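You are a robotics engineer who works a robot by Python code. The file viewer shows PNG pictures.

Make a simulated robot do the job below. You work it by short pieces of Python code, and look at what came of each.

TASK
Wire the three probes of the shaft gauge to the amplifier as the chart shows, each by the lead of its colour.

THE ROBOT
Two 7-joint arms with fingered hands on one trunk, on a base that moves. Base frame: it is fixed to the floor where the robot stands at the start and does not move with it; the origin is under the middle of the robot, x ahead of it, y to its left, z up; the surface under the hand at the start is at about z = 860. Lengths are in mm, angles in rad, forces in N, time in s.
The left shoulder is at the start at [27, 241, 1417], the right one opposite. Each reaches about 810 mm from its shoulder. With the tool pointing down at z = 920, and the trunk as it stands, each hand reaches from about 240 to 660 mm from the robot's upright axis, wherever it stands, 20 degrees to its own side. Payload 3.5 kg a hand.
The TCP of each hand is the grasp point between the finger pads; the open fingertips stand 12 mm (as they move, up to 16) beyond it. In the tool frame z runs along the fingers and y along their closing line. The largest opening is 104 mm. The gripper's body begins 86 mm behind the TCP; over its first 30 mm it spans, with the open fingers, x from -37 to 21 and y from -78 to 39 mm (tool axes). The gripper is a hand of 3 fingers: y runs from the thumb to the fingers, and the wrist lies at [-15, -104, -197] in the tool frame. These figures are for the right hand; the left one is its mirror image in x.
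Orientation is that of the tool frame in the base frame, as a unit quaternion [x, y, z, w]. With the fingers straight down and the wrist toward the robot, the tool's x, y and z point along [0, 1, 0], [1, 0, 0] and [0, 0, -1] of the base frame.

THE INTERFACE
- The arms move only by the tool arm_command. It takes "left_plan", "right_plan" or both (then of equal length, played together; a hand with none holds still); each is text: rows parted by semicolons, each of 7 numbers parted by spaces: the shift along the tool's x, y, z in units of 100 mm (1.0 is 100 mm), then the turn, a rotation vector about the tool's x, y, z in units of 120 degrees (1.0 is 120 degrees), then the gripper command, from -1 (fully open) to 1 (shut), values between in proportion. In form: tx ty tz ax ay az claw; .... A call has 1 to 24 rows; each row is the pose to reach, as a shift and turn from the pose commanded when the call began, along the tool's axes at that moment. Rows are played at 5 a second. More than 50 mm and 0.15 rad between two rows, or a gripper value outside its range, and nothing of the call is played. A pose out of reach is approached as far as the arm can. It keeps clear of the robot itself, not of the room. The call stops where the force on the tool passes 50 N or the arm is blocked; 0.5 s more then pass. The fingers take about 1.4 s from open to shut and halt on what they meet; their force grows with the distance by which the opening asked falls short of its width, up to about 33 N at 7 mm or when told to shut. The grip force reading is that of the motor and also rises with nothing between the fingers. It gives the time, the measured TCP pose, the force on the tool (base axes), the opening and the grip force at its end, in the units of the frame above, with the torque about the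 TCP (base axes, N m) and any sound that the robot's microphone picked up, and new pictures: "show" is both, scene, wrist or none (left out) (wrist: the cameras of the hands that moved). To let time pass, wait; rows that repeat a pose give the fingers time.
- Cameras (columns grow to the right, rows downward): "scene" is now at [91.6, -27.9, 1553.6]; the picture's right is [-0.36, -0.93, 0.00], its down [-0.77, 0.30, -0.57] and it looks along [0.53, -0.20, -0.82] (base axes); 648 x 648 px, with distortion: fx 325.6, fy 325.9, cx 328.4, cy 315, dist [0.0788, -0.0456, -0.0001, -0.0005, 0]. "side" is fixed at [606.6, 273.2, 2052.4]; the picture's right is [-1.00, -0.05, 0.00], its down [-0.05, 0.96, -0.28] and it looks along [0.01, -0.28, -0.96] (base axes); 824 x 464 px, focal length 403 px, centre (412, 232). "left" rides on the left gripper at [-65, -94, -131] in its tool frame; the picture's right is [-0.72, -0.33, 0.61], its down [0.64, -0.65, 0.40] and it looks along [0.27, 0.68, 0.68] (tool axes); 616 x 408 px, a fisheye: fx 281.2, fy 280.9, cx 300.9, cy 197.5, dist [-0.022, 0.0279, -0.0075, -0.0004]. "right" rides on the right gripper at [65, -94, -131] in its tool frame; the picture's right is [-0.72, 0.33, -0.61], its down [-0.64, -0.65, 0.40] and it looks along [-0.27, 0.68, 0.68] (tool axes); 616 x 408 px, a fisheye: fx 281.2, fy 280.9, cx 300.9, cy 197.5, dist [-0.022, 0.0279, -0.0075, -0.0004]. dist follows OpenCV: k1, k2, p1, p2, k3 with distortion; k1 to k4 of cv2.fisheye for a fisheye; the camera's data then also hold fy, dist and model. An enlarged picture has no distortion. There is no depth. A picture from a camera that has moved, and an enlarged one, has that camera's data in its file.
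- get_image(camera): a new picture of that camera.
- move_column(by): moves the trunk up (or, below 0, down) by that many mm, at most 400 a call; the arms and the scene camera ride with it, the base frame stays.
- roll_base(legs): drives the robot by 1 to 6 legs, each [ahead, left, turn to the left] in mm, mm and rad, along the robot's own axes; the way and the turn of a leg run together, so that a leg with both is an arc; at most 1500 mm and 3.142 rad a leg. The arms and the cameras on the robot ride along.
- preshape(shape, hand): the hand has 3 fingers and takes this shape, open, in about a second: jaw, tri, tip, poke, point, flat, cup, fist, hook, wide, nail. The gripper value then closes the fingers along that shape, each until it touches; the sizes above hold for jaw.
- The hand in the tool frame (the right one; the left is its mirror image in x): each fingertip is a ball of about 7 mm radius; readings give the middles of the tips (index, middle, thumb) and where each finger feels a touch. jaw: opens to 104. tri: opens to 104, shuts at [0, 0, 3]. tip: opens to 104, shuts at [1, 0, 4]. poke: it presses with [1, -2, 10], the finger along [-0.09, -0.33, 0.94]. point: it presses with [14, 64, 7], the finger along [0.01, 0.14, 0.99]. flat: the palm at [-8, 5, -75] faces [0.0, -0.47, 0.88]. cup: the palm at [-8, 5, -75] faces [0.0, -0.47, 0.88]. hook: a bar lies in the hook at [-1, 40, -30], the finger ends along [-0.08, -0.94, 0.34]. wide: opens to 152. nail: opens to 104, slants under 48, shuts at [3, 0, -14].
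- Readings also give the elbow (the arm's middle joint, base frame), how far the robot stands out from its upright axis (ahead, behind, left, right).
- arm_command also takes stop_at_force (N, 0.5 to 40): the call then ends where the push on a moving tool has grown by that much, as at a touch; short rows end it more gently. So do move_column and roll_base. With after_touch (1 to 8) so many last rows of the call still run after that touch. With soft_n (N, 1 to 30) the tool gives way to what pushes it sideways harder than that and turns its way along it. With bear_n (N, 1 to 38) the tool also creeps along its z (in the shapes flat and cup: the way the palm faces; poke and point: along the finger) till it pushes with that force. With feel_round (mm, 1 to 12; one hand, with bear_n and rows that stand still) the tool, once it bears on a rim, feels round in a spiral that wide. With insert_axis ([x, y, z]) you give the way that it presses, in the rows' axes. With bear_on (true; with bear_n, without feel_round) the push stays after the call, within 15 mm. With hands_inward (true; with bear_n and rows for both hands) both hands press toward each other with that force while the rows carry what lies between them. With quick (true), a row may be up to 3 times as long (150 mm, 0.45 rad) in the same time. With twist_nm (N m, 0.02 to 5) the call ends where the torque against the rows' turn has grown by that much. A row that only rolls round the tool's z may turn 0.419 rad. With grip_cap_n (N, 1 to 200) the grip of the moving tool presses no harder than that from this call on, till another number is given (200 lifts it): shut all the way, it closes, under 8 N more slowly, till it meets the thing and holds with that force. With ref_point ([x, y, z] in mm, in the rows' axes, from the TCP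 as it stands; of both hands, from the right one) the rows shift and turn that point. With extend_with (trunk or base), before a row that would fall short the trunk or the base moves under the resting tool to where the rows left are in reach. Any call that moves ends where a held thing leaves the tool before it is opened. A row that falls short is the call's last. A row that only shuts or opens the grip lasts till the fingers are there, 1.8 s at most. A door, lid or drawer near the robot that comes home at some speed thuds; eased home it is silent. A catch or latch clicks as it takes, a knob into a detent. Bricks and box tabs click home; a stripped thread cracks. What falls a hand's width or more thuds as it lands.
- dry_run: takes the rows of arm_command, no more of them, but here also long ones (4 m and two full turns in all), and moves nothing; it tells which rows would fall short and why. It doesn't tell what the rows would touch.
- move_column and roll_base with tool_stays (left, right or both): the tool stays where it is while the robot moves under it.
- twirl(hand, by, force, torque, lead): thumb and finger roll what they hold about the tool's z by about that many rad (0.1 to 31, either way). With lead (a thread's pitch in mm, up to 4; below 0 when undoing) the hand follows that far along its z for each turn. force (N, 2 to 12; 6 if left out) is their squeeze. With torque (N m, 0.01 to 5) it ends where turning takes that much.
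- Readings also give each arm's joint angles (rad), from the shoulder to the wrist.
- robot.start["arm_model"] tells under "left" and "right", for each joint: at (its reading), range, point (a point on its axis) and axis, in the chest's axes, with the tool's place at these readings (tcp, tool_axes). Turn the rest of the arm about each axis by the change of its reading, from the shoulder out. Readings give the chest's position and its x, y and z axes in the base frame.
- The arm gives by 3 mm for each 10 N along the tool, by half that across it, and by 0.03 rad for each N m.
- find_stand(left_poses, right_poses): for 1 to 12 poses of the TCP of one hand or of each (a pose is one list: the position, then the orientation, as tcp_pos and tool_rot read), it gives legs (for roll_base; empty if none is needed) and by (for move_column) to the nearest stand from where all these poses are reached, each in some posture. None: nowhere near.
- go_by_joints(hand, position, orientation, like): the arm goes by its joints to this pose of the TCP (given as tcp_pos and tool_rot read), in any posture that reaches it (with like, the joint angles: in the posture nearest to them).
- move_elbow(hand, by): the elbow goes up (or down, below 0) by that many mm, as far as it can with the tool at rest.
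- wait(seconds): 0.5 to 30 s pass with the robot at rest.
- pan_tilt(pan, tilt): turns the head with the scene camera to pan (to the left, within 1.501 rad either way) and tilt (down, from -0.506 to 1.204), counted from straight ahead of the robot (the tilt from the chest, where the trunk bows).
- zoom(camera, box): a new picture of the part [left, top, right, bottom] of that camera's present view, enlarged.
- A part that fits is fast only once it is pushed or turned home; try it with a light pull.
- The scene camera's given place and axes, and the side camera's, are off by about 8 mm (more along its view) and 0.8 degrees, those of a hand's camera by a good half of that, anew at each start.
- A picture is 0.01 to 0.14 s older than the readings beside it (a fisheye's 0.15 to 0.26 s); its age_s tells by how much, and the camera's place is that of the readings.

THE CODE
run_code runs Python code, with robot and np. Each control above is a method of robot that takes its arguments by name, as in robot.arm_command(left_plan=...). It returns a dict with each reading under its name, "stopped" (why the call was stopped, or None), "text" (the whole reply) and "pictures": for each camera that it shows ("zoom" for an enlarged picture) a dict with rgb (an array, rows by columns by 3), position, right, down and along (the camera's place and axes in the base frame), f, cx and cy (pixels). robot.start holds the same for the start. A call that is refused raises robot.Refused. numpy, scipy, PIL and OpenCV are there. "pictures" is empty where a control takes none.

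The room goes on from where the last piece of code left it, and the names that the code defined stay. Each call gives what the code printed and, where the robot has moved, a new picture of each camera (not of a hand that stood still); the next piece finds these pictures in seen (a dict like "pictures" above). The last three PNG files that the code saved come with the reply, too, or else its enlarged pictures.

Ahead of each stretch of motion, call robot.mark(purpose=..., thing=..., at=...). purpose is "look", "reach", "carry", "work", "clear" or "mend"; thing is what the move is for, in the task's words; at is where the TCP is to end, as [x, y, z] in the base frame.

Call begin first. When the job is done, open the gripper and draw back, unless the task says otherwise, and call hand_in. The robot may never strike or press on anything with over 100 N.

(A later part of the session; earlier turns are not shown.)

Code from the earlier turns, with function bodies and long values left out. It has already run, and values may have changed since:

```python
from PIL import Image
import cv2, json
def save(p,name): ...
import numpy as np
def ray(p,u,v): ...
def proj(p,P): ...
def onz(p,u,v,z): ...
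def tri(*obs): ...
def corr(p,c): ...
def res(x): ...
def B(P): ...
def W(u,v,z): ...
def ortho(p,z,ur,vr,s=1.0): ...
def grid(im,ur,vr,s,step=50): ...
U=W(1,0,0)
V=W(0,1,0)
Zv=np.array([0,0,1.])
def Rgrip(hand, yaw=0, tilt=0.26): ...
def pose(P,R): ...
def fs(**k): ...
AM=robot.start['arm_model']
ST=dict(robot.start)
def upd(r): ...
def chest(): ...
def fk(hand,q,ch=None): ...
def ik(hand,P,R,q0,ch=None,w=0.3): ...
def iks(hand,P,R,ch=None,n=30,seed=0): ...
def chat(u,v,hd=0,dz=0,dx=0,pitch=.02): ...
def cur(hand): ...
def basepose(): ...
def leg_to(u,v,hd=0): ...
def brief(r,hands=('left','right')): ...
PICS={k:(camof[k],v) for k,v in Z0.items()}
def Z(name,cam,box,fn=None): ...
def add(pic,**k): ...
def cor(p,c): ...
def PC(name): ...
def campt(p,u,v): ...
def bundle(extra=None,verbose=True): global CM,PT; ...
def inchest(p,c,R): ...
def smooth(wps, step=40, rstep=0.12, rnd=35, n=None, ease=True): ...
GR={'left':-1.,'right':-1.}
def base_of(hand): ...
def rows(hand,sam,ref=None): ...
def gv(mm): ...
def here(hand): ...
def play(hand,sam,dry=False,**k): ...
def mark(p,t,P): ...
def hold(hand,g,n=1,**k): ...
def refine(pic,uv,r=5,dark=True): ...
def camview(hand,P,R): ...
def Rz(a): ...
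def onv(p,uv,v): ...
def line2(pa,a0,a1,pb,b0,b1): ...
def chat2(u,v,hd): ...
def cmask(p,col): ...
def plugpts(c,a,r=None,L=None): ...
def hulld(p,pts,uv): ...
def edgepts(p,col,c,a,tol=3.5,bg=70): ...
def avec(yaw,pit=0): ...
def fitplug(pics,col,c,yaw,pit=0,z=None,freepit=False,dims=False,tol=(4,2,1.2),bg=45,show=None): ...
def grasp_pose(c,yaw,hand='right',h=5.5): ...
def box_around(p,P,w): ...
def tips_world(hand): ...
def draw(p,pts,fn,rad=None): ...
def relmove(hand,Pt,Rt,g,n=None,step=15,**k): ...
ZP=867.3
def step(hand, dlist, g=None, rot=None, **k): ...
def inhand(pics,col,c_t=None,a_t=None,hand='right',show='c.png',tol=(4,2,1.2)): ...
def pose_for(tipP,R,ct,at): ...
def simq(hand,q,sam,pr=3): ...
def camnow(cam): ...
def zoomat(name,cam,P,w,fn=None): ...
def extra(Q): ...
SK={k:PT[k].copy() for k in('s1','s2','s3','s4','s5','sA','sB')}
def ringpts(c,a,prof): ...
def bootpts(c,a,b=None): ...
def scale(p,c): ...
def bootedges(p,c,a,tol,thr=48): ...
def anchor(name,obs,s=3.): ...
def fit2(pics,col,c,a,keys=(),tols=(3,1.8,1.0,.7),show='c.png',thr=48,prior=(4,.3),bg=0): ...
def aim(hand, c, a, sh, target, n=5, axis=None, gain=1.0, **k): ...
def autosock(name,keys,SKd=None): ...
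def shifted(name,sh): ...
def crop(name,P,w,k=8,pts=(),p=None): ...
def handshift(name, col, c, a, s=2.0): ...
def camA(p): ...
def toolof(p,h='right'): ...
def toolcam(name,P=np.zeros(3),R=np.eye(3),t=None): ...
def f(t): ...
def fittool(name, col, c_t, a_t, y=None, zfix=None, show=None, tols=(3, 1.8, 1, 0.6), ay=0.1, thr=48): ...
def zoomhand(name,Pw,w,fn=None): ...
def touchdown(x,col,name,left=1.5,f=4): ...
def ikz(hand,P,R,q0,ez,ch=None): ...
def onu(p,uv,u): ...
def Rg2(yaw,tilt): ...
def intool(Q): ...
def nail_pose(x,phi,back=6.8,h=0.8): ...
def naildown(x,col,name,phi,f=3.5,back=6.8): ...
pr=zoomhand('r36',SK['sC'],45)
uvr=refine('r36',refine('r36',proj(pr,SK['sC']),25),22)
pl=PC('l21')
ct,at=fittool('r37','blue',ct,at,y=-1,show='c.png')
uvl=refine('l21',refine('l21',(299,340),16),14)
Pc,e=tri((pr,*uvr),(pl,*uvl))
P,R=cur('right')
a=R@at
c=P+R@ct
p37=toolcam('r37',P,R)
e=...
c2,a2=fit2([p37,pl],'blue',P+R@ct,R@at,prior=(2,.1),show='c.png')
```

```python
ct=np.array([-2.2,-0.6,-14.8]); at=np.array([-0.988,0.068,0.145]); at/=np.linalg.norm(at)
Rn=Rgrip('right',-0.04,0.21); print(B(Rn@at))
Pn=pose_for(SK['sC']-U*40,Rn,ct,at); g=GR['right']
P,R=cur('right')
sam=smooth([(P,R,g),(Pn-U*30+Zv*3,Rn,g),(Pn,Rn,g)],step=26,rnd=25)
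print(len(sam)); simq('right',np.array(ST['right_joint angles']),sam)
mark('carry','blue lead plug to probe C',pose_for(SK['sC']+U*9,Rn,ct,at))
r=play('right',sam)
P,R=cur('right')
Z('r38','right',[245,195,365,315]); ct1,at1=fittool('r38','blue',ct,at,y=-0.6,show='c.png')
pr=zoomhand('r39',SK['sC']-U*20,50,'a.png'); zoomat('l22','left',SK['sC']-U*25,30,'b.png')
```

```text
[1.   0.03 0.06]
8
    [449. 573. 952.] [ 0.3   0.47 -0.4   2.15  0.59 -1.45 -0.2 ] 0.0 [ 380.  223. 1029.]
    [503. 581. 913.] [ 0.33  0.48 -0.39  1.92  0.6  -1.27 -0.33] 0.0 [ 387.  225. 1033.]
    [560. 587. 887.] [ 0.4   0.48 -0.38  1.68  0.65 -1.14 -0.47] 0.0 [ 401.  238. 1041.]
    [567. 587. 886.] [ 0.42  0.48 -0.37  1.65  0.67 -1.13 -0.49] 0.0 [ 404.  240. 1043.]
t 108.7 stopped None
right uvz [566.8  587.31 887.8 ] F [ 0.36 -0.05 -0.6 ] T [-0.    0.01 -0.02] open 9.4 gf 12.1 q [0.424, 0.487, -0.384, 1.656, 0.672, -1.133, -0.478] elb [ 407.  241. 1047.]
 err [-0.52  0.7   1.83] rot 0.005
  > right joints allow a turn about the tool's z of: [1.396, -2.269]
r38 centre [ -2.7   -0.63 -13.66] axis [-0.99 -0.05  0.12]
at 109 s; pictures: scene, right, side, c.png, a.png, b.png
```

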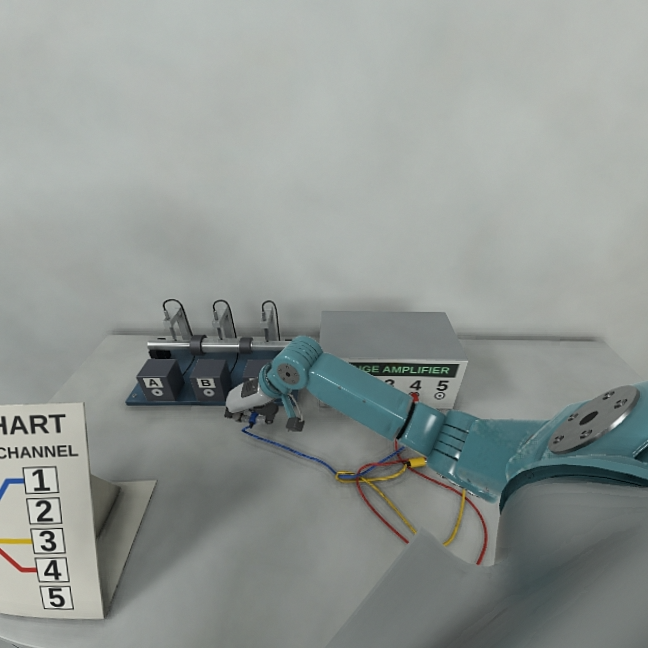

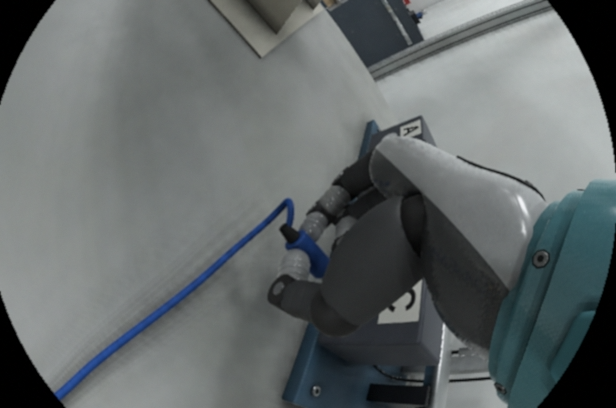

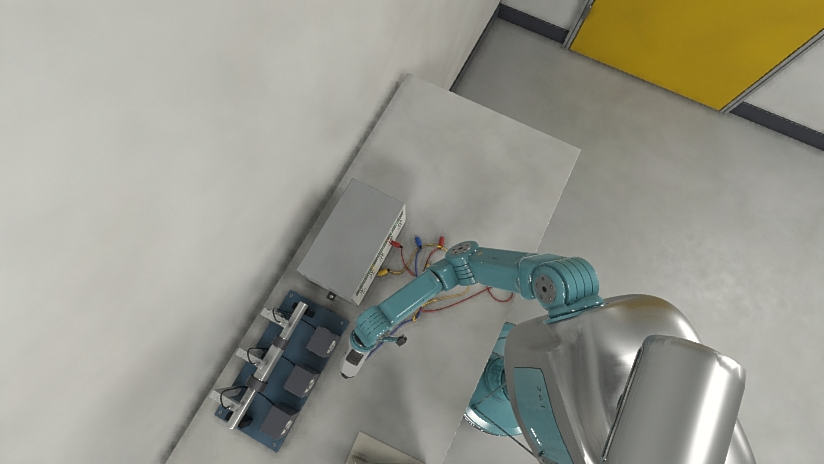

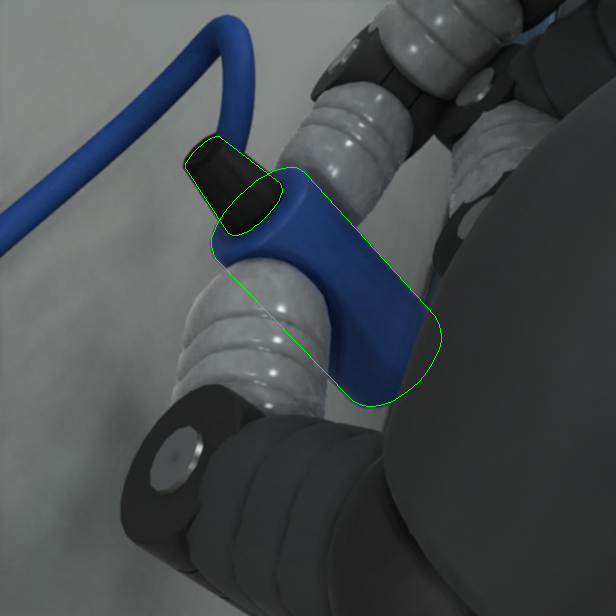

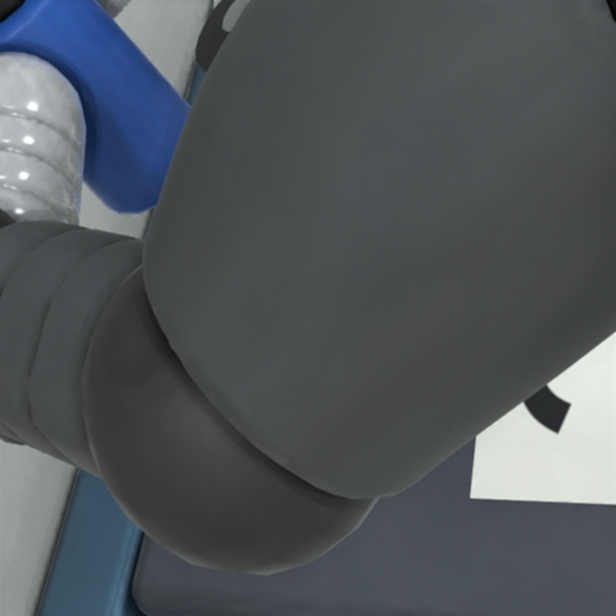

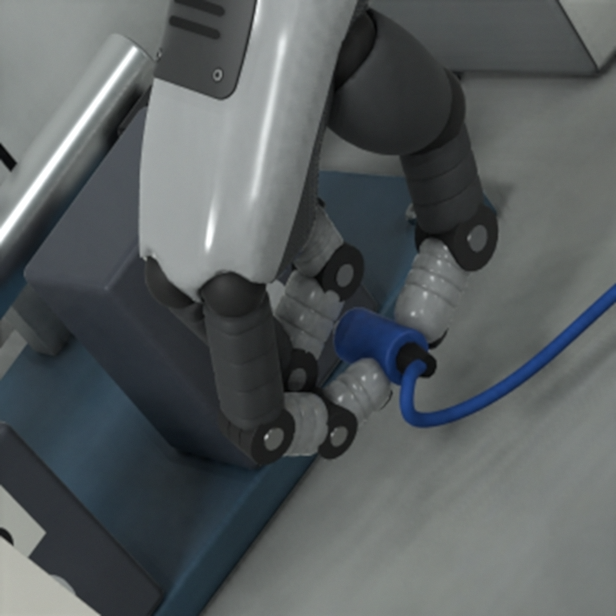

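```python
def register(n0,n1,pts3,half=28):
    # where points seen in picture n0 (3-D guesses) are in picture n1 of the same camera: mean pixel shift against the prediction
    p0,p1=PC(n0),PC(n1); g0=cv2.cvtColor(np.asarray(p0['rgb']).astype(np.uint8),cv2.COLOR_RGB2GRAY); g1=cv2.cvtColor(np.asarray(p1['rgb']).astype(np.uint8),cv2.COLOR_RGB2GRAY)
    out=[]
    for X in pts3:
        d0=proj(p0,X); d1=proj(p1,X); Rr=np.array([p1['right'],p1['down']]); s=half/scale(p1,X)
        gx,gy=np.meshgrid(np.arange(-half,half+1),np.arange(-half,half+1)); Q=X+(gx.ravel()[:,None]*Rr[0]+gy.ravel()[:,None]*Rr[1])/scale(p1,X)
        m0=proj(p0,Q).reshape(gx.shape+(2,)).astype(np.float32); T=cv2.remap(g0,m0[...,0],m0[...,1],cv2.INTER_CUBIC)
        I=cv2.getRectSubPix(g1,(2*half+31,2*half+31),tuple(map(float,d1))); cc=cv2.matchTemplate(I,T,cv2.TM_CCOEFF_NORMED)
        _,mx,_,l=cv2.minMaxLoc(cc); out.append((l[0]-15,l[1]-15,round(mx,2)))
    return out
p21=PC('l21'); p22=PC('l22')
pts=[onz(p21,100,305,950),onz(p21,182,102,965),onz(p21,215,575,872),onz(p21,78,428,950)]
print(register('l21','l22',pts), proj(p22,[onz(p21,*uvl,902.4)]))
# right camera: label corner against the socket
P36=toolcam('r36',np.array(p37['position'])*0,np.eye(3))
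print(PICS['r36'][1]['position'])
```

```text
[(-2, -4, 0.97), (-2, -4, 0.99), (-1, -5, 0.91), (5, -15, 0.59)] [265.72 322.05]
[ 527.7  279.8 1080.9]
at 109 s; pictures: none, as the robot has not moved
```

```python
P,R=cur('right')
uvl2=proj(p22,onz(p21,*uvl,902.4))+[-2,-4]
def corner(name,uv,w=6):
    g=cv2.cvtColor(np.asarray(PICS[name][1]['rgb']).astype(np.uint8),cv2.COLOR_RGB2GRAY)
    return cv2.cornerSubPix(g,np.array([[uv]],np.float32),(w,w),(-1,-1),(3,30,.01))[0,0]
c36=corner('r36',(343,349)); c39=corner('r39',(470,497)); print(c36,c39)
p36=dict(PC('r36'))
o36=onu(p36,c36,629.3)-onu(p36,uvr,629.6); print('label corner - socket',o36,'other corners',[onu(p36,corner('r36',q),629.3)-onu(p36,uvr,629.6) for q in((358,186),(477,190),(472,366))])
p39=toolcam('r39',P,R)
q=dict(p39); q['position']=p39['position']-W(*o36)
S,e=tri((q,*c39),(p22,*uvl2)); print('socket',B(S),e,'right only',onu(q,c39,629.6),'left only',onu(p22,uvl2,629.6))
p38=toolcam('r38',P,R)
c,a=fit2([p38,p22],'blue',P+R@ct1,R@at1,prior=(3,.2),show='c.png'); print(R.T@(c-P),R.T@a, ST['right_fingertips'])
print('tip - socket',B(c+a*23.3-S))
```

```text
[342.7  349.59] [469.54 497.69]
label corner - socket [ -0.3  -17.26  16.21] other corners [array([-0.3 , 17.05, 16.26]), array([-0.3 , 17.02, 44.45]), array([ -0.3 , -17.31,  44.4 ])]
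socket [627.07 586.59 905.16] [0.2, 0.2] right only [629.6  587.69 904.04] left only [629.6  585.66 903.6 ]
blue centre [566.44 586.52 902.09] yaw -0.075 pitch 0.08 tip [589.6  584.77 903.95]
[ -2.63  -0.82 -14.05] [-0.99 -0.04  0.13] [[2.8, 10.6, -14.2], [-8.1, -1.8, -59.2], [4.0, -14.6, -14.7]]
tip - socket [-37.47  -1.82  -1.21]
at 109 s; pictures: c.png
```

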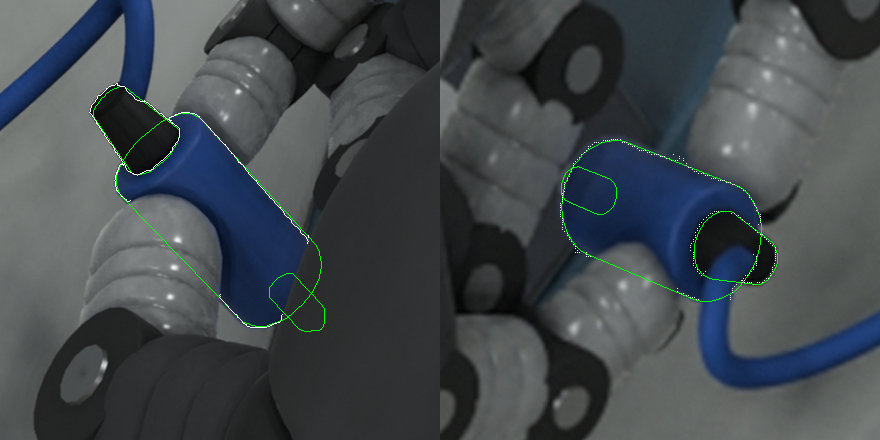

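```python
SC=S.copy()
r=aim('right',c,a,np.zeros(3),SC-U*6,n=5,axis=avec(0,0.05),grip_cap_n=25,stop_at_force=4)
P,R=cur('right'); print(ST['right_fingertips'])
Z('r40','right',[245,195,365,315]); zoomat('l23','left',SC-U*15,30,'b.png'); pr=zoomhand('r41',SC,70,'a.png')
p23=PC('l23'); print(register('l21','l23',pts))
c,a=fit2([toolcam('r40',P,R),p23],'blue',P+R@np.array([-2.6,-.8,-14]),R@np.array([-.99,-.04,.13]),prior=(3,.2),show='c.png'); print(R.T@(c-P),R.T@a)
print('tip - socket',B(c+a*23.3-SC))
```

```text
t 110.8 stopped None
right uvz [598.39 585.86 888.3 ] F [-1.11 -1.4  -0.7 ] T [ 0.04  0.02 -0.04] open 8.1 gf 25.4 q [0.518, 0.51, -0.379, 1.489, 0.843, -1.119, -0.667] elb [ 425.  252. 1060.]
 err [ 0.72 -1.47 -1.4 ] rot 0.005
  > right joints allow a turn about the tool's z of: [1.745, -1.396]
[[3.4, 9.3, -14.8], [-8.1, -1.8, -59.2], [2.3, -13.8, -14.5]]
[(-2, -5, 0.99), (-15, 15, 0.29), (2, -11, 0.79), (4, -13, 0.87)]
blue centre [599.16 585.55 902.68] yaw 0.017 pitch 0.098 tip [622.35 585.94 904.96]
[ -3.36  -0.38 -14.01] [-1.   -0.02  0.08]
tip - socket [-4.72 -0.65 -0.2 ]
at 111 s; pictures: scene, right, side, b.png, a.png, c.png
```

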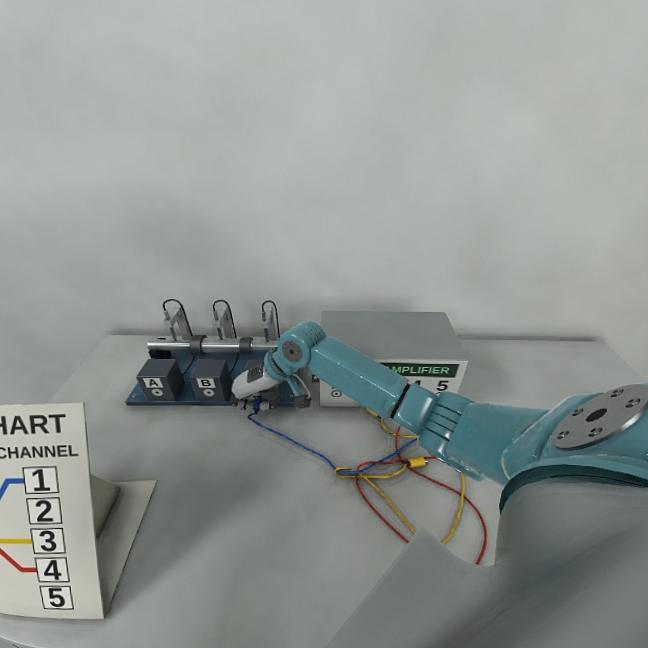

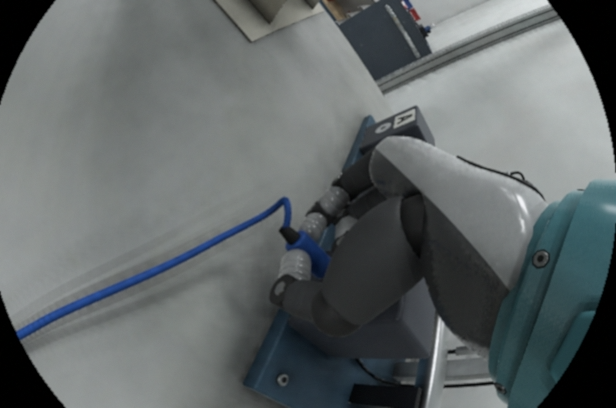

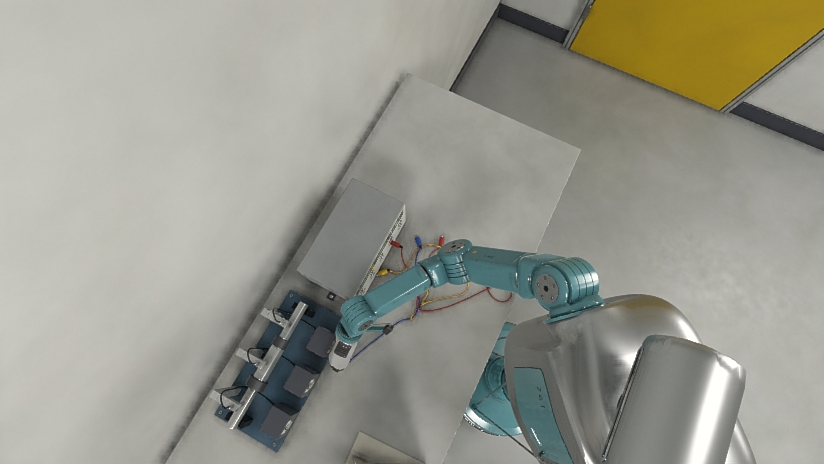

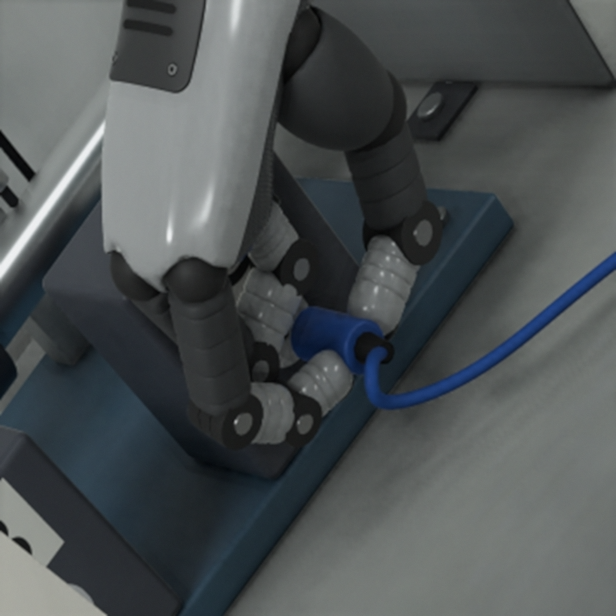

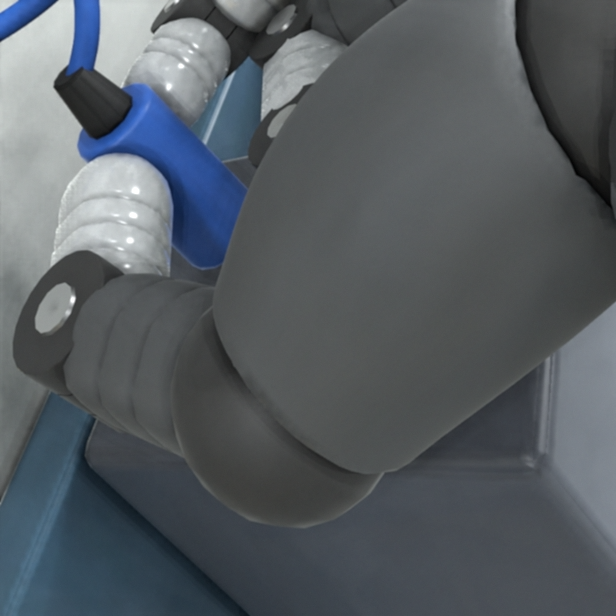

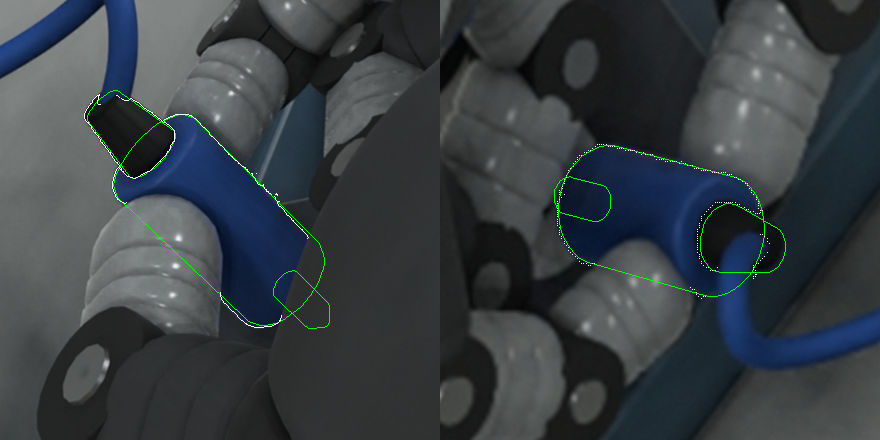

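```python
mark('work','blue lead plug into probe C',P+U*14)
r=step('right',[U*k+V*.6*min(1,k/3) for k in(1.5,3,4.5,6,7.5,9,10.5,12)],stop_at_force=4)
P,R=cur('right'); print(ST['right_fingertips'])
Z('r42','right',[245,195,365,315]); zoomat('l24','left',SC-U*15,22,'b.png')
c,a=fit2([toolcam('r42',P,R),PC('l24')],'blue',P+R@np.array([-3.3,-.4,-14]),R@np.array([-.99,-.02,.1]),prior=(3,.2),show='c.png',thr=35); print(R.T@(c-P),R.T@a)
print('tip - socket',B(c+a*23.3-SC))
```

```text
t 113.2 stopped stopped in row 8 (right hand): the force on the tool changed by as much as was asked; the commanded pose now lies on the row's line, as far along as the tool got
right uvz [606.11 587.05 889.1 ] F [0.77 0.25 0.8 ] T [-0.01 -0.    0.01] open 8.0 gf 25.2 q [0.538, 0.508, -0.379, 1.457, 0.855, -1.117, -0.686] elb [ 429.  252. 1063.]
 err [-4.27  0.59  0.8 ] rot 0.003
  > right joints allow a turn about the tool's z of: [3.142, -1.222]
  > stopped in row 8 (right hand): the force on the tool changed by as much as was asked; the commanded pose now lies on the row's line, as far along as the tool got
[[3.2, 9.6, -13.8], [-8.1, -1.8, -59.2], [3.2, -12.7, -14.1]]
blue centre [606.43 586.38 903.62] yaw 0.015 pitch 0.087 tip [629.64 586.73 905.64]
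[ -2.95  -0.68 -14.22] [-1.   -0.02  0.1 ]
tip - socket [2.57 0.13 0.48]
at 113 s; pictures: scene, right, side, b.png, c.png
```

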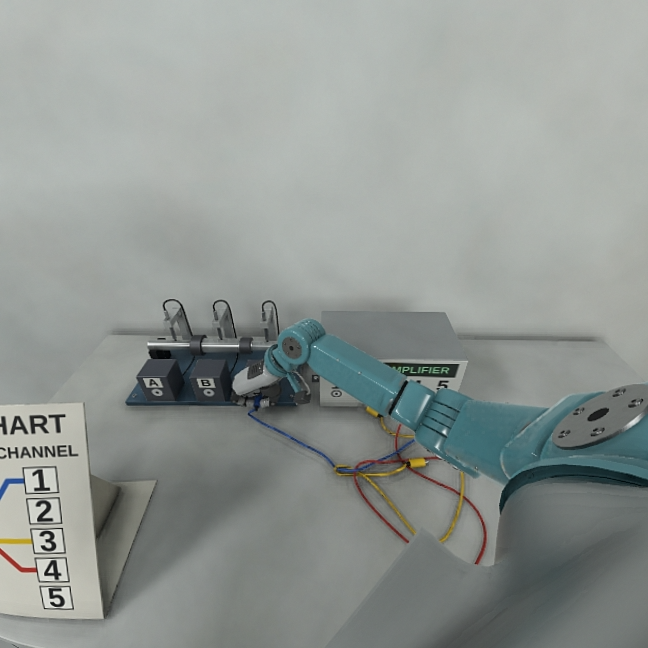

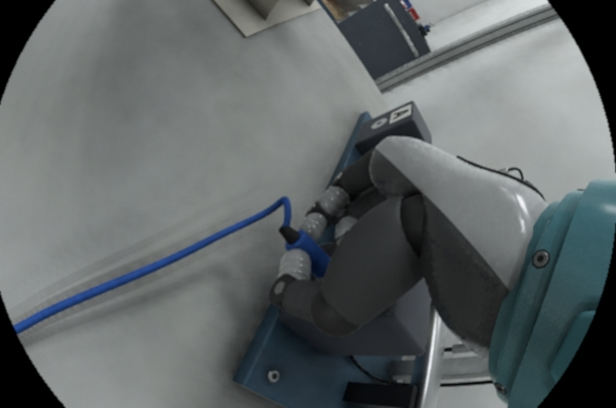

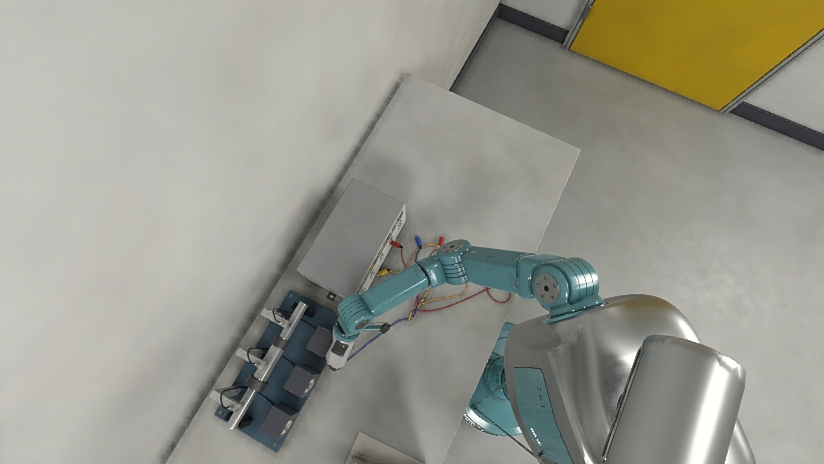

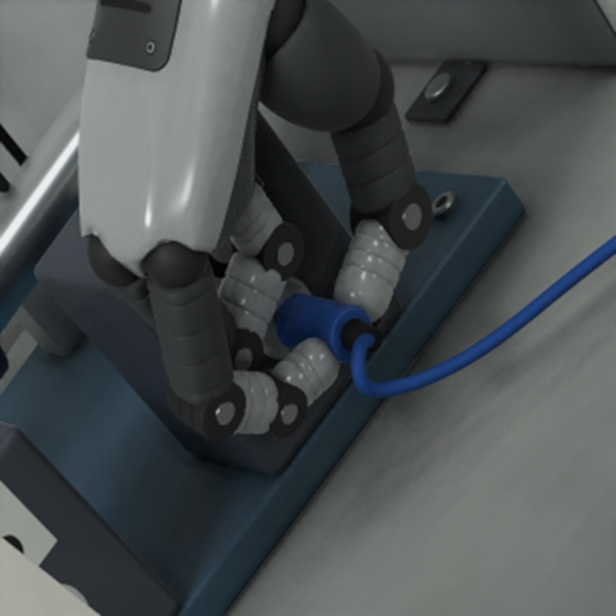

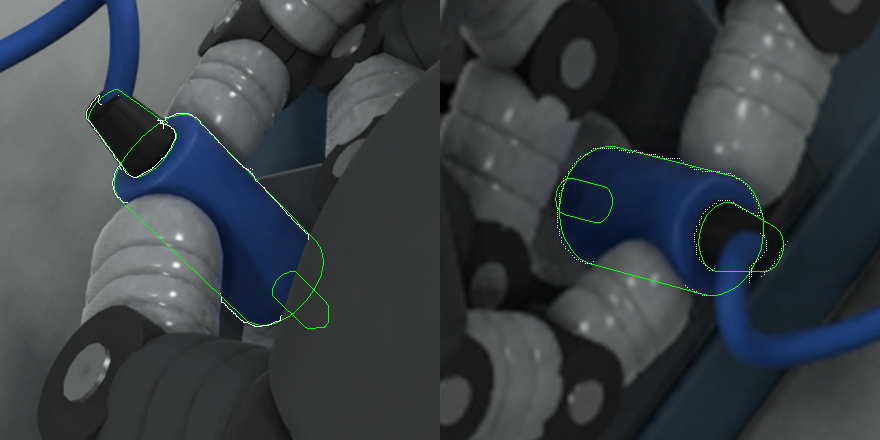

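```python
r=step('right',[U*k-V*k*.08 for k in np.arange(1.5,19.6,1.5)],stop_at_force=22)
P,R=cur('right'); print(ST['right_fingertips'],r.get('right_touch'))
Z('r43','right',[245,195,365,315]); zoomat('l25','left',SC-U*15,22,'b.png')
c,a=fit2([toolcam('r43',P,R),PC('l25')],'blue',P+R@np.array([-1.3,-.4,-14]),R@np.array([-.99,-.02,.1]),prior=(3,.2),show='c.png',thr=35); print(R.T@(c-P),R.T@a)
print('tip - socket',B(c+a*23.3-SC))
```

```text
t 116.5 stopped stopped in row 13 (right hand): the force on the tool changed by as much as was asked; the commanded pose now lies on the row's line, as far along as the tool got
right uvz [614.06 586.58 889.3 ] F [-1.04  1.28  2.  ] T [ 0.04  0.03 -0.03] open 8.5 gf 24.9 q [0.557, 0.51, -0.377, 1.422, 0.876, -1.115, -0.712] elb [ 432.  258. 1066.]
 err [-11.55   1.09   0.2 ] rot 0.008
  > right joints allow a turn about the tool's z of: [3.142, -1.222]
  > heard: snap
  > stopped in row 13 (right hand): the force on the tool changed by as much as was asked; the commanded pose now lies on the row's line, as far along as the tool got
[[3.9, 10.5, -14.8], [-8.1, -1.8, -59.2], [4.4, -12.4, -16.1]] [[4.1, 7.1, -14.0], None, [3.9, -7.8, -15.7]]
blue centre [612.66 585.99 904.74] yaw 0.053 pitch 0.061 tip [635.88 587.23 906.16]
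[ -1.33  -0.57 -15.44] [-0.99  0.01  0.12]
tip - socket [8.81 0.64 1.  ]
at 117 s; pictures: scene, right, side, b.png, c.png
```

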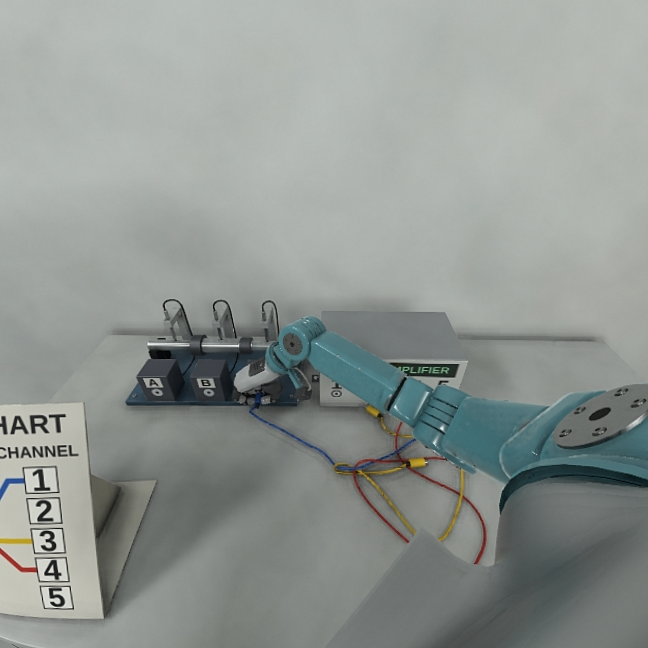

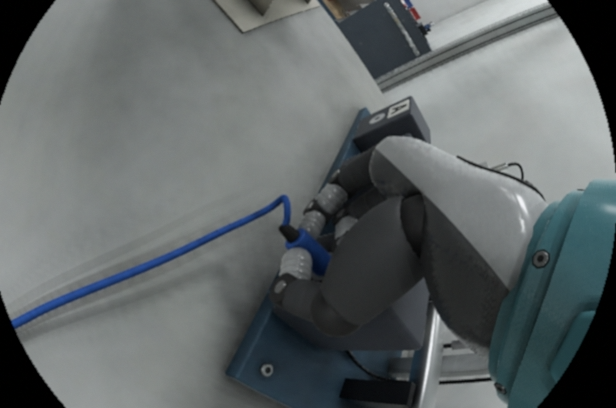

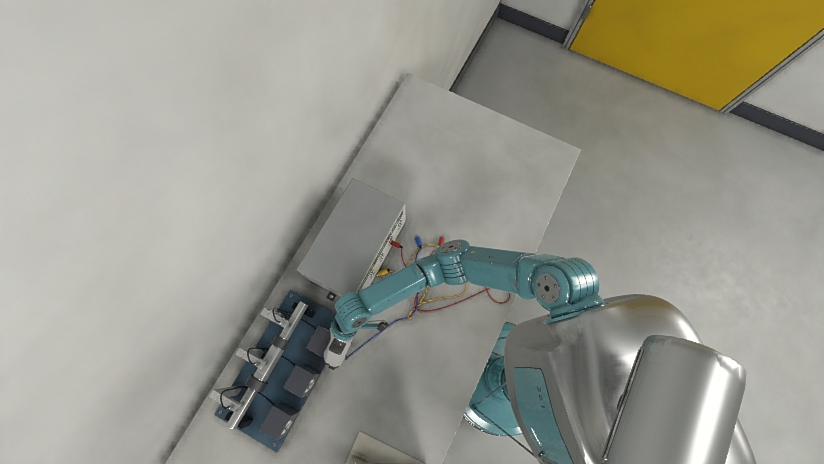

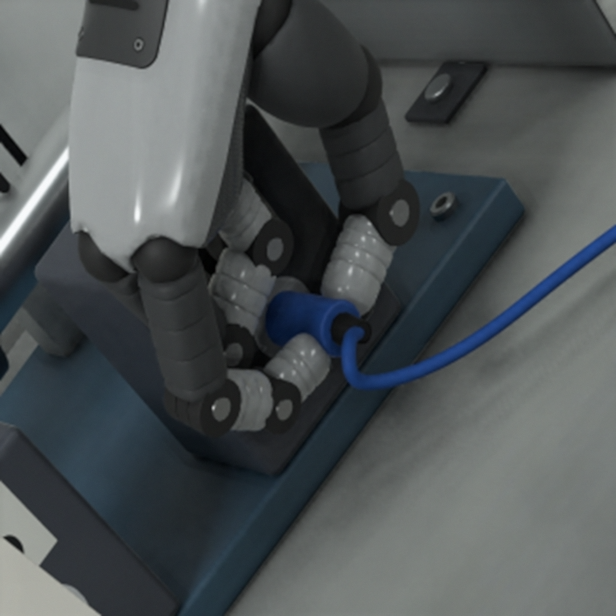

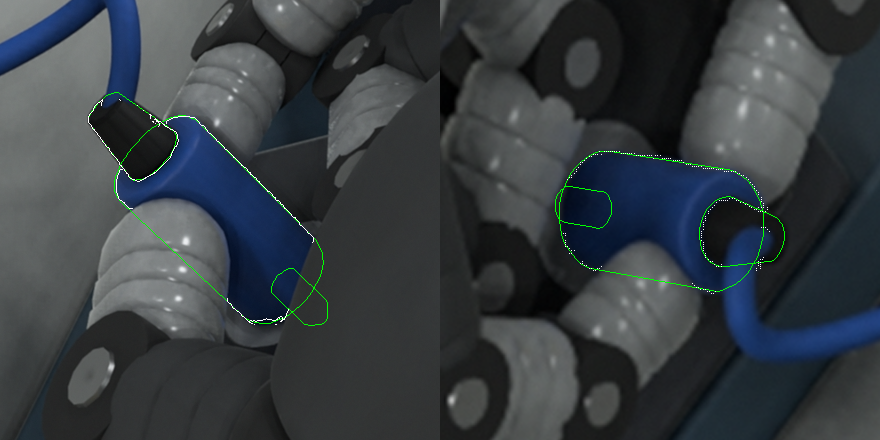

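```python
r=step('right',[-U*1.5,-U*3,-U*3,-U*3])
P,R=cur('right'); print(ST['right_fingertips'])
Z('r44','right',[245,195,365,315]); zoomat('l26','left',SC-U*15,22)
c,a=fit2([toolcam('r44',P,R),PC('l26')],'blue',c,a,prior=(3,.2),show='c.png',thr=35)
print('tip - socket',B(c+a*23.3-SC))
Z('d15','side',[360,200,530,370],'a.png'); zoomat('s32','scene',W(480,300,867),90,'b.png')
```

```text
t 117.5 stopped None
right uvz [611.64 586.33 889.6 ] F [2.83 1.98 1.4 ] T [-0.05  0.08 -0.04] open 8.8 gf 25.2 q [0.548, 0.511, -0.375, 1.436, 0.869, -1.115, -0.696] elb [ 433.  256. 1067.]
 err [ 0.58 -0.25  0.3 ] rot 0.01
  > right joints allow a turn about the tool's z of: [3.142, -1.222]
[[3.9, 10.5, -14.8], [-8.1, -1.8, -59.2], [2.8, -11.8, -15.6]]
blue centre [611.03 586.07 905.13] yaw 0.075 pitch 0.065 tip [634.22 587.82 906.65]
tip - socket [7.15 1.23 1.49]
at 118 s; pictures: scene, side, c.png, a.png, b.png
```

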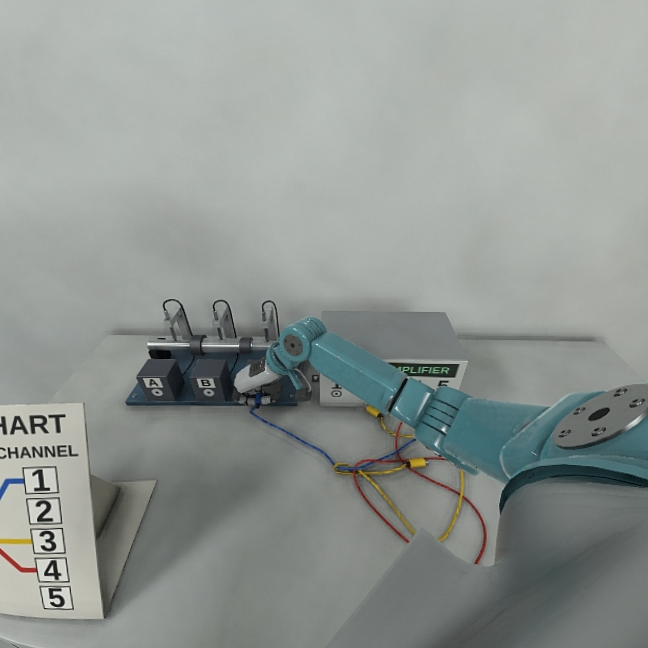

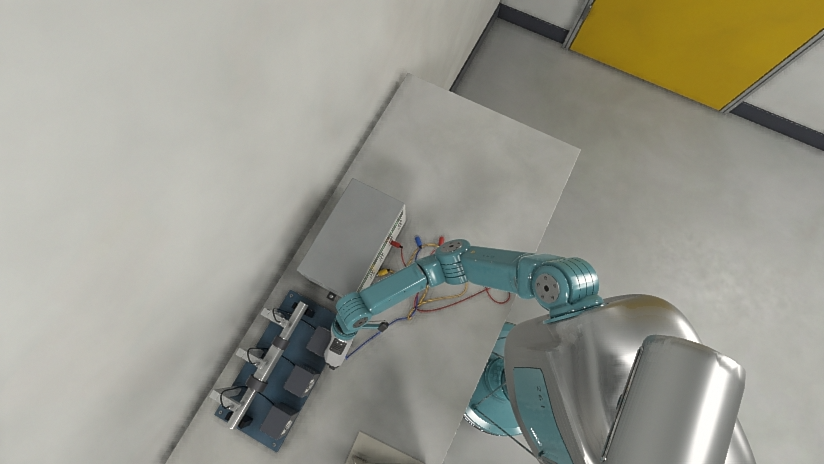

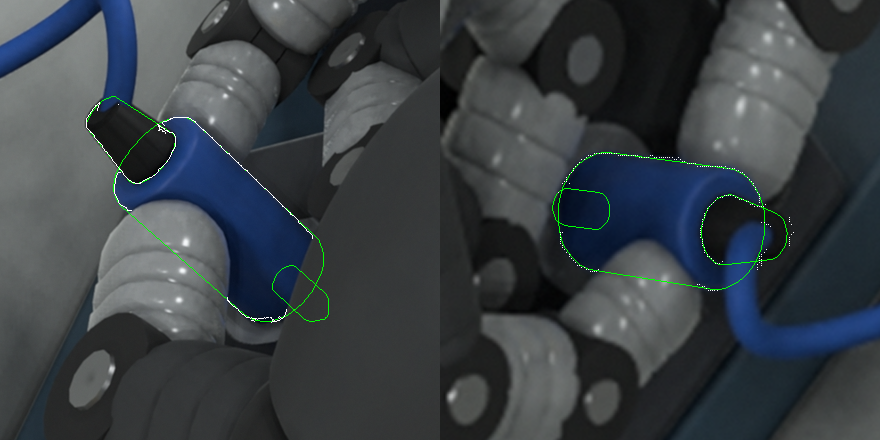

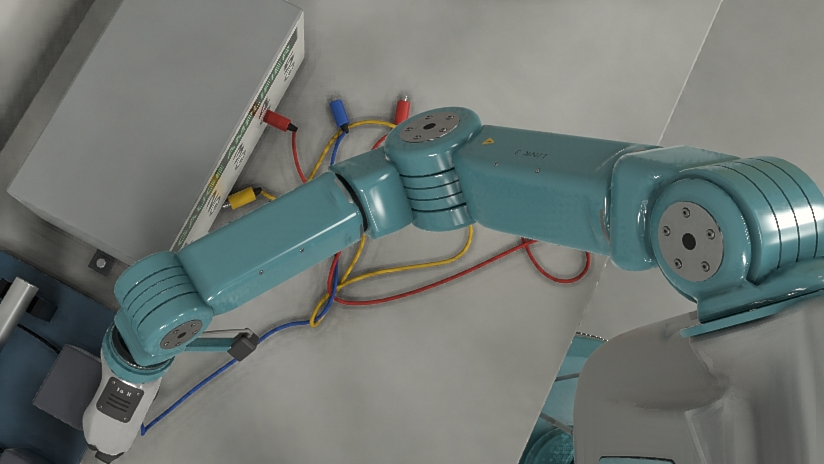

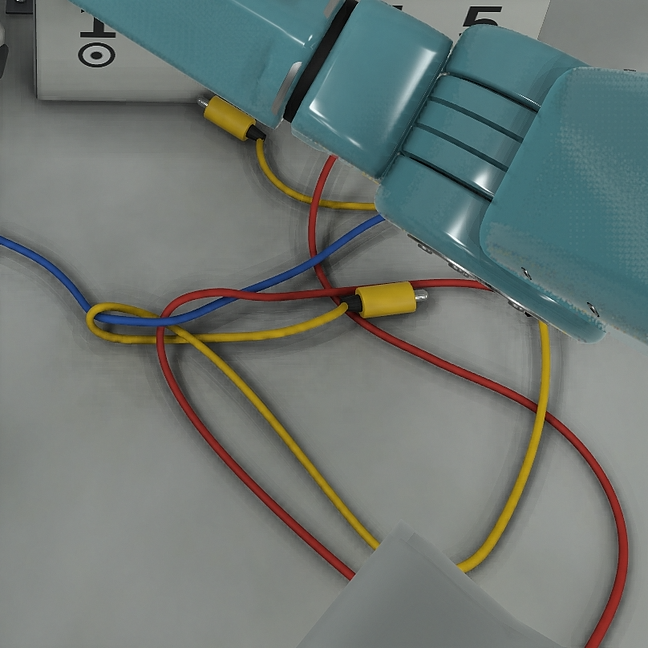

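```python
zoomat('s33','scene',W(480,280,867),35,'a.png')
p32=PC('s32'); 
Y2=onz(p32,388,300,ZP); print(B(Y2))
ps=PC('s33'); xY2=fitplug([ps],'yellow',Y2,-1.5,z=ZP,tol=(6,3,1.5))
zoomat('l27','left',W(500,280,867),45,'b.png')
pd=PC('d15'); 
for nm,uv in(('Y1',(243,197)),('B2',(339,113)),('R2',(402,110)),('R1',(277,121))): print(nm,B(onz(pd,*uv,ZP if nm!='R1' else 903.5)))
ur,vr=(230,660),(100,620)
Image.fromarray(grid(ortho(p32,862.5,ur,vr,1.6),ur,vr,1.6)).save('c.png')
```

```text
[498.03 263.83 867.3 ]
yellow uvz [498.33 265.28 867.3 ] yaw -1.422 pit 0.0 r,L [ 7.34 28.6 ] n [143] rms 0.11
Y1 [613.42 335.48 867.3 ]
B2 [564.18 201.96 867.3 ]
R2 [503.22 166.08 867.3 ]
R1 [615.49 250.48 903.5 ]
at 118 s; pictures: a.png, b.png, c.png
```

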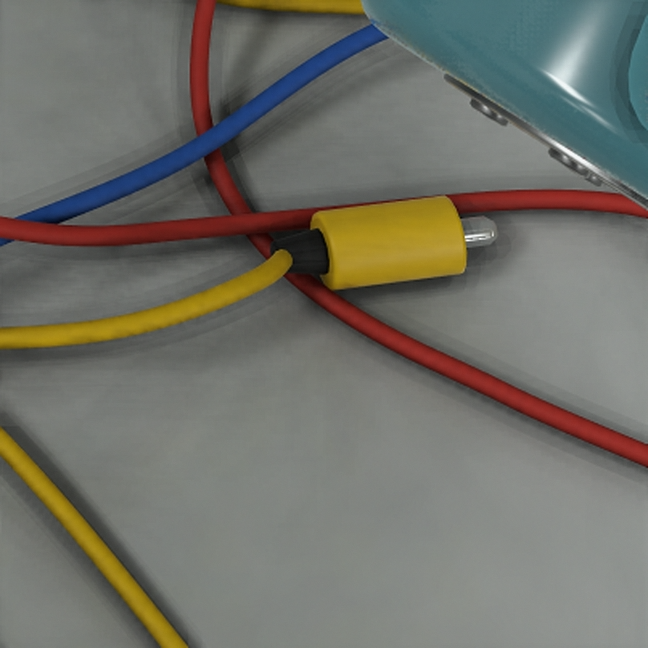

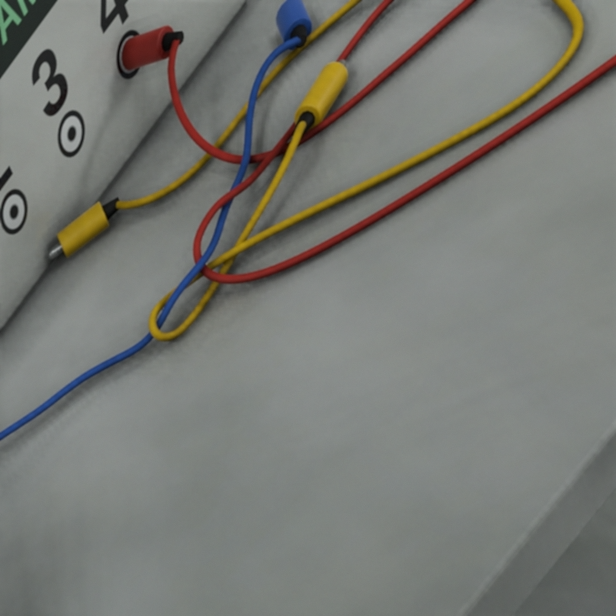

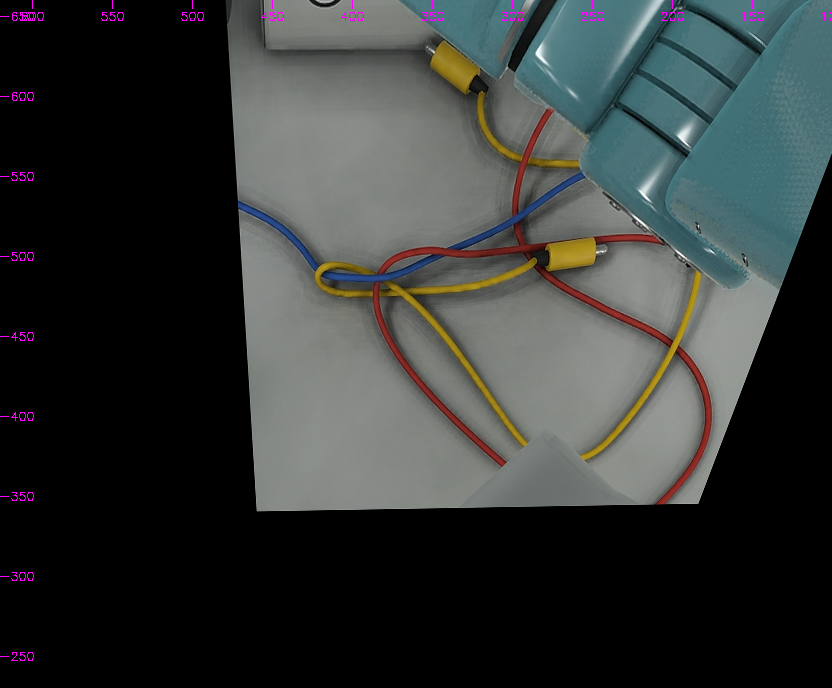

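```python
zoomat('d16','side',W(540,200,867),32,'a.png'); zoomat('l28','left',W(545,205,867),26,'b.png')
pd=PC('d16'); pl=PC('l28')
xR1=fitplug([pd],'red',W(615.6,250,903.5),0,z=903.5,tol=(5,2.5,1.2)); dsh=W(615.6,250,903.5)-xR1[:3]; print(B(dsh))
pd=shifted('d16',dsh)
xB2=fitplug([pd],'blue',W(564,202,ZP),-.9,z=ZP,tol=(6,3,1.5))
xR2=fitplug([pd],'red',W(503,166,ZP),-1.3,z=ZP,tol=(6,3,1.5))
ur,vr=(470,660),(120,320)
Image.fromarray(grid(ortho(pd,864,ur,vr,3.5),ur,vr,3.5,20)).save('c.png')
```

```text
red uvz [620.03 250.19 903.5 ] yaw 0.036 pit -0.0 r,L [ 7.33 28.6 ] n [183] rms 0.32
[-4.43 -0.19 -0.  ]
blue uvz [559.31 201.86 867.3 ] yaw -0.763 pit 0.0 r,L [ 7.23 28.6 ] n [158] rms 0.26
red uvz [496.97 169.92 867.3 ] yaw -1.263 pit 0.0 r,L [ 7.33 28.6 ] n [123] rms 0.2
at 118 s; pictures: a.png, b.png, c.png
```

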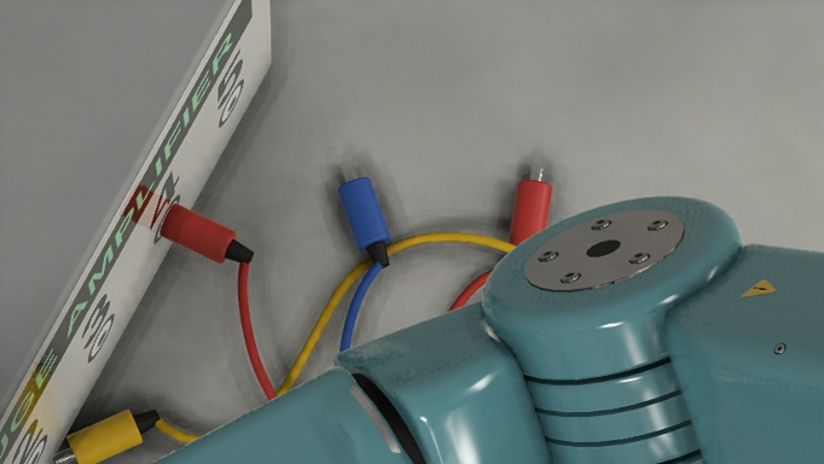

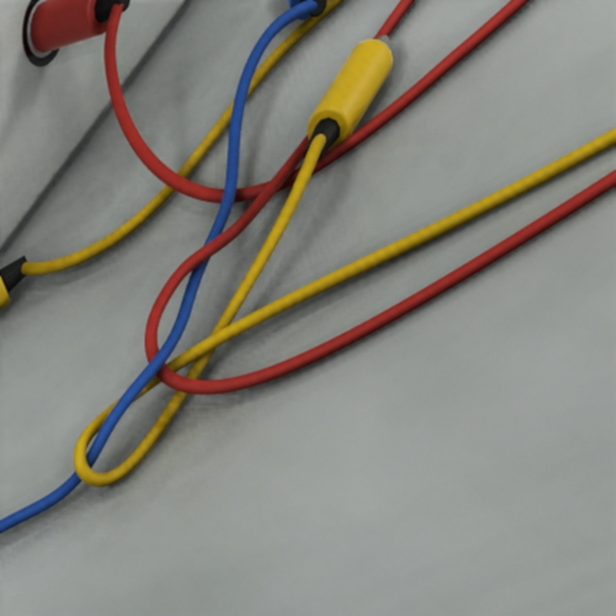

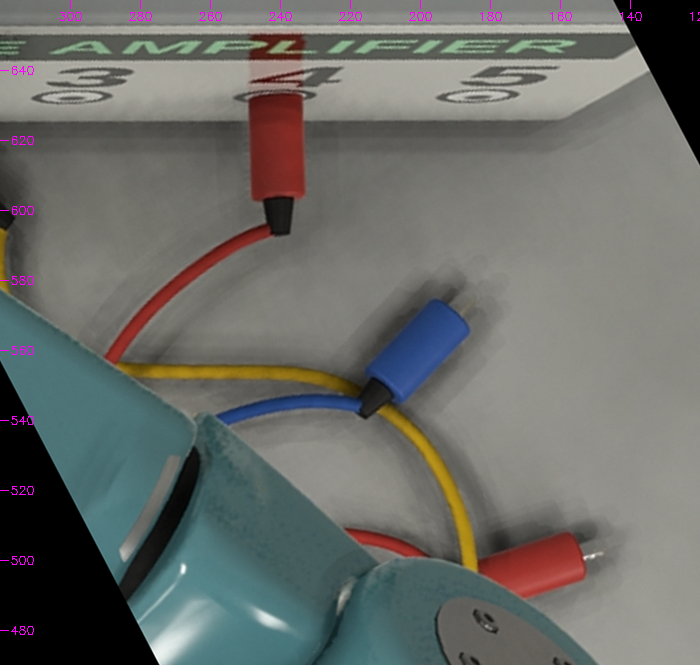

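```python
pd=PC('d16')
xB2=fitplug([pd],'blue',W(564,202,ZP),-.8,z=ZP+.7,tol=(6,3,1.5)); xR2=fitplug([pd],'red',W(503,166,ZP),-1.3,z=ZP,tol=(6,3,1.5))
P,R=cur('right'); p26=PC('l26')
def ontool(p,uv,x):
    o,d=ray(p,*uv); o=R.T@(o-P); d=R.T@d; return o+d*(x-o[0])/d[0]
p25=PC('l25')
for nm,uv,x in(('idxDIP',(284,410),12),('idxPIP',(222,411),12),('idxMCP',(165,262),4),('midMCP',(100,262),-12),('thIP',(398,213),12),('thMCP',(345,95),3)): print(nm,ontool(p25,uv,x))
Pg,Rg=nail_pose(xB2,.2,back=6.5)
def segd(A,Bq,C,D):
    t=np.linspace(0,1,30)[:,None]; return np.linalg.norm((A+t*(Bq-A))[:,None]-(C+t*(D-C))[None],axis=2).min()
for dy in(-.15,0,.15):
    x=xB2.copy(); x[3]+=dy; Pg,Rg=nail_pose(x,.2,back=6.5); T=lambda *v:Pg+Rg@np.array(v,float)
    print(dy,B(T(4,52,-25)),B(T(4,48,-70)),[round(segd(T(xx,52,-25),T(xx,48,-70),W(u0,250,903.5),W(u1,250,903.5))-9-rr,1) for xx in(4,-11) for u0,u1,rr in((592,601,3.5),(605,630,7.3))])
```

```text
blue uvz [563.66 202.24 868.  ] yaw -0.763 pit 0.0 r,L [ 7.23 28.6 ] n [158] rms 0.27
red uvz [501.41 170.12 867.3 ] yaw -1.263 pit 0.0 r,L [ 7.33 28.6 ] n [123] rms 0.19
idxDIP [ 12.    27.64 -16.97]
idxPIP [ 12.    42.61 -34.52]
idxMCP [  4.    28.23 -72.49]
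midMCP [-12.    36.73 -77.84]
thIP [ 12.   -32.22 -25.29]
thMCP [  3.   -40.67 -56.18]
-0.15 [599.2  243.25 879.16] [590.57 247.88 923.27] [np.float64(-8.3), np.float64(-5.1), np.float64(3.8), np.float64(-0.2)]
0 [592.68 248.1  879.16] [583.45 251.39 923.27] [np.float64(-8.1), np.float64(0.8), np.float64(-2.0), np.float64(-4.2)]
0.15 [585.5  251.92 879.16] [575.88 253.8  923.27] [np.float64(-0.6), np.float64(8.1), np.float64(-6.9), np.float64(-3.1)]
at 118 s; pictures: none, as the robot has not moved
```

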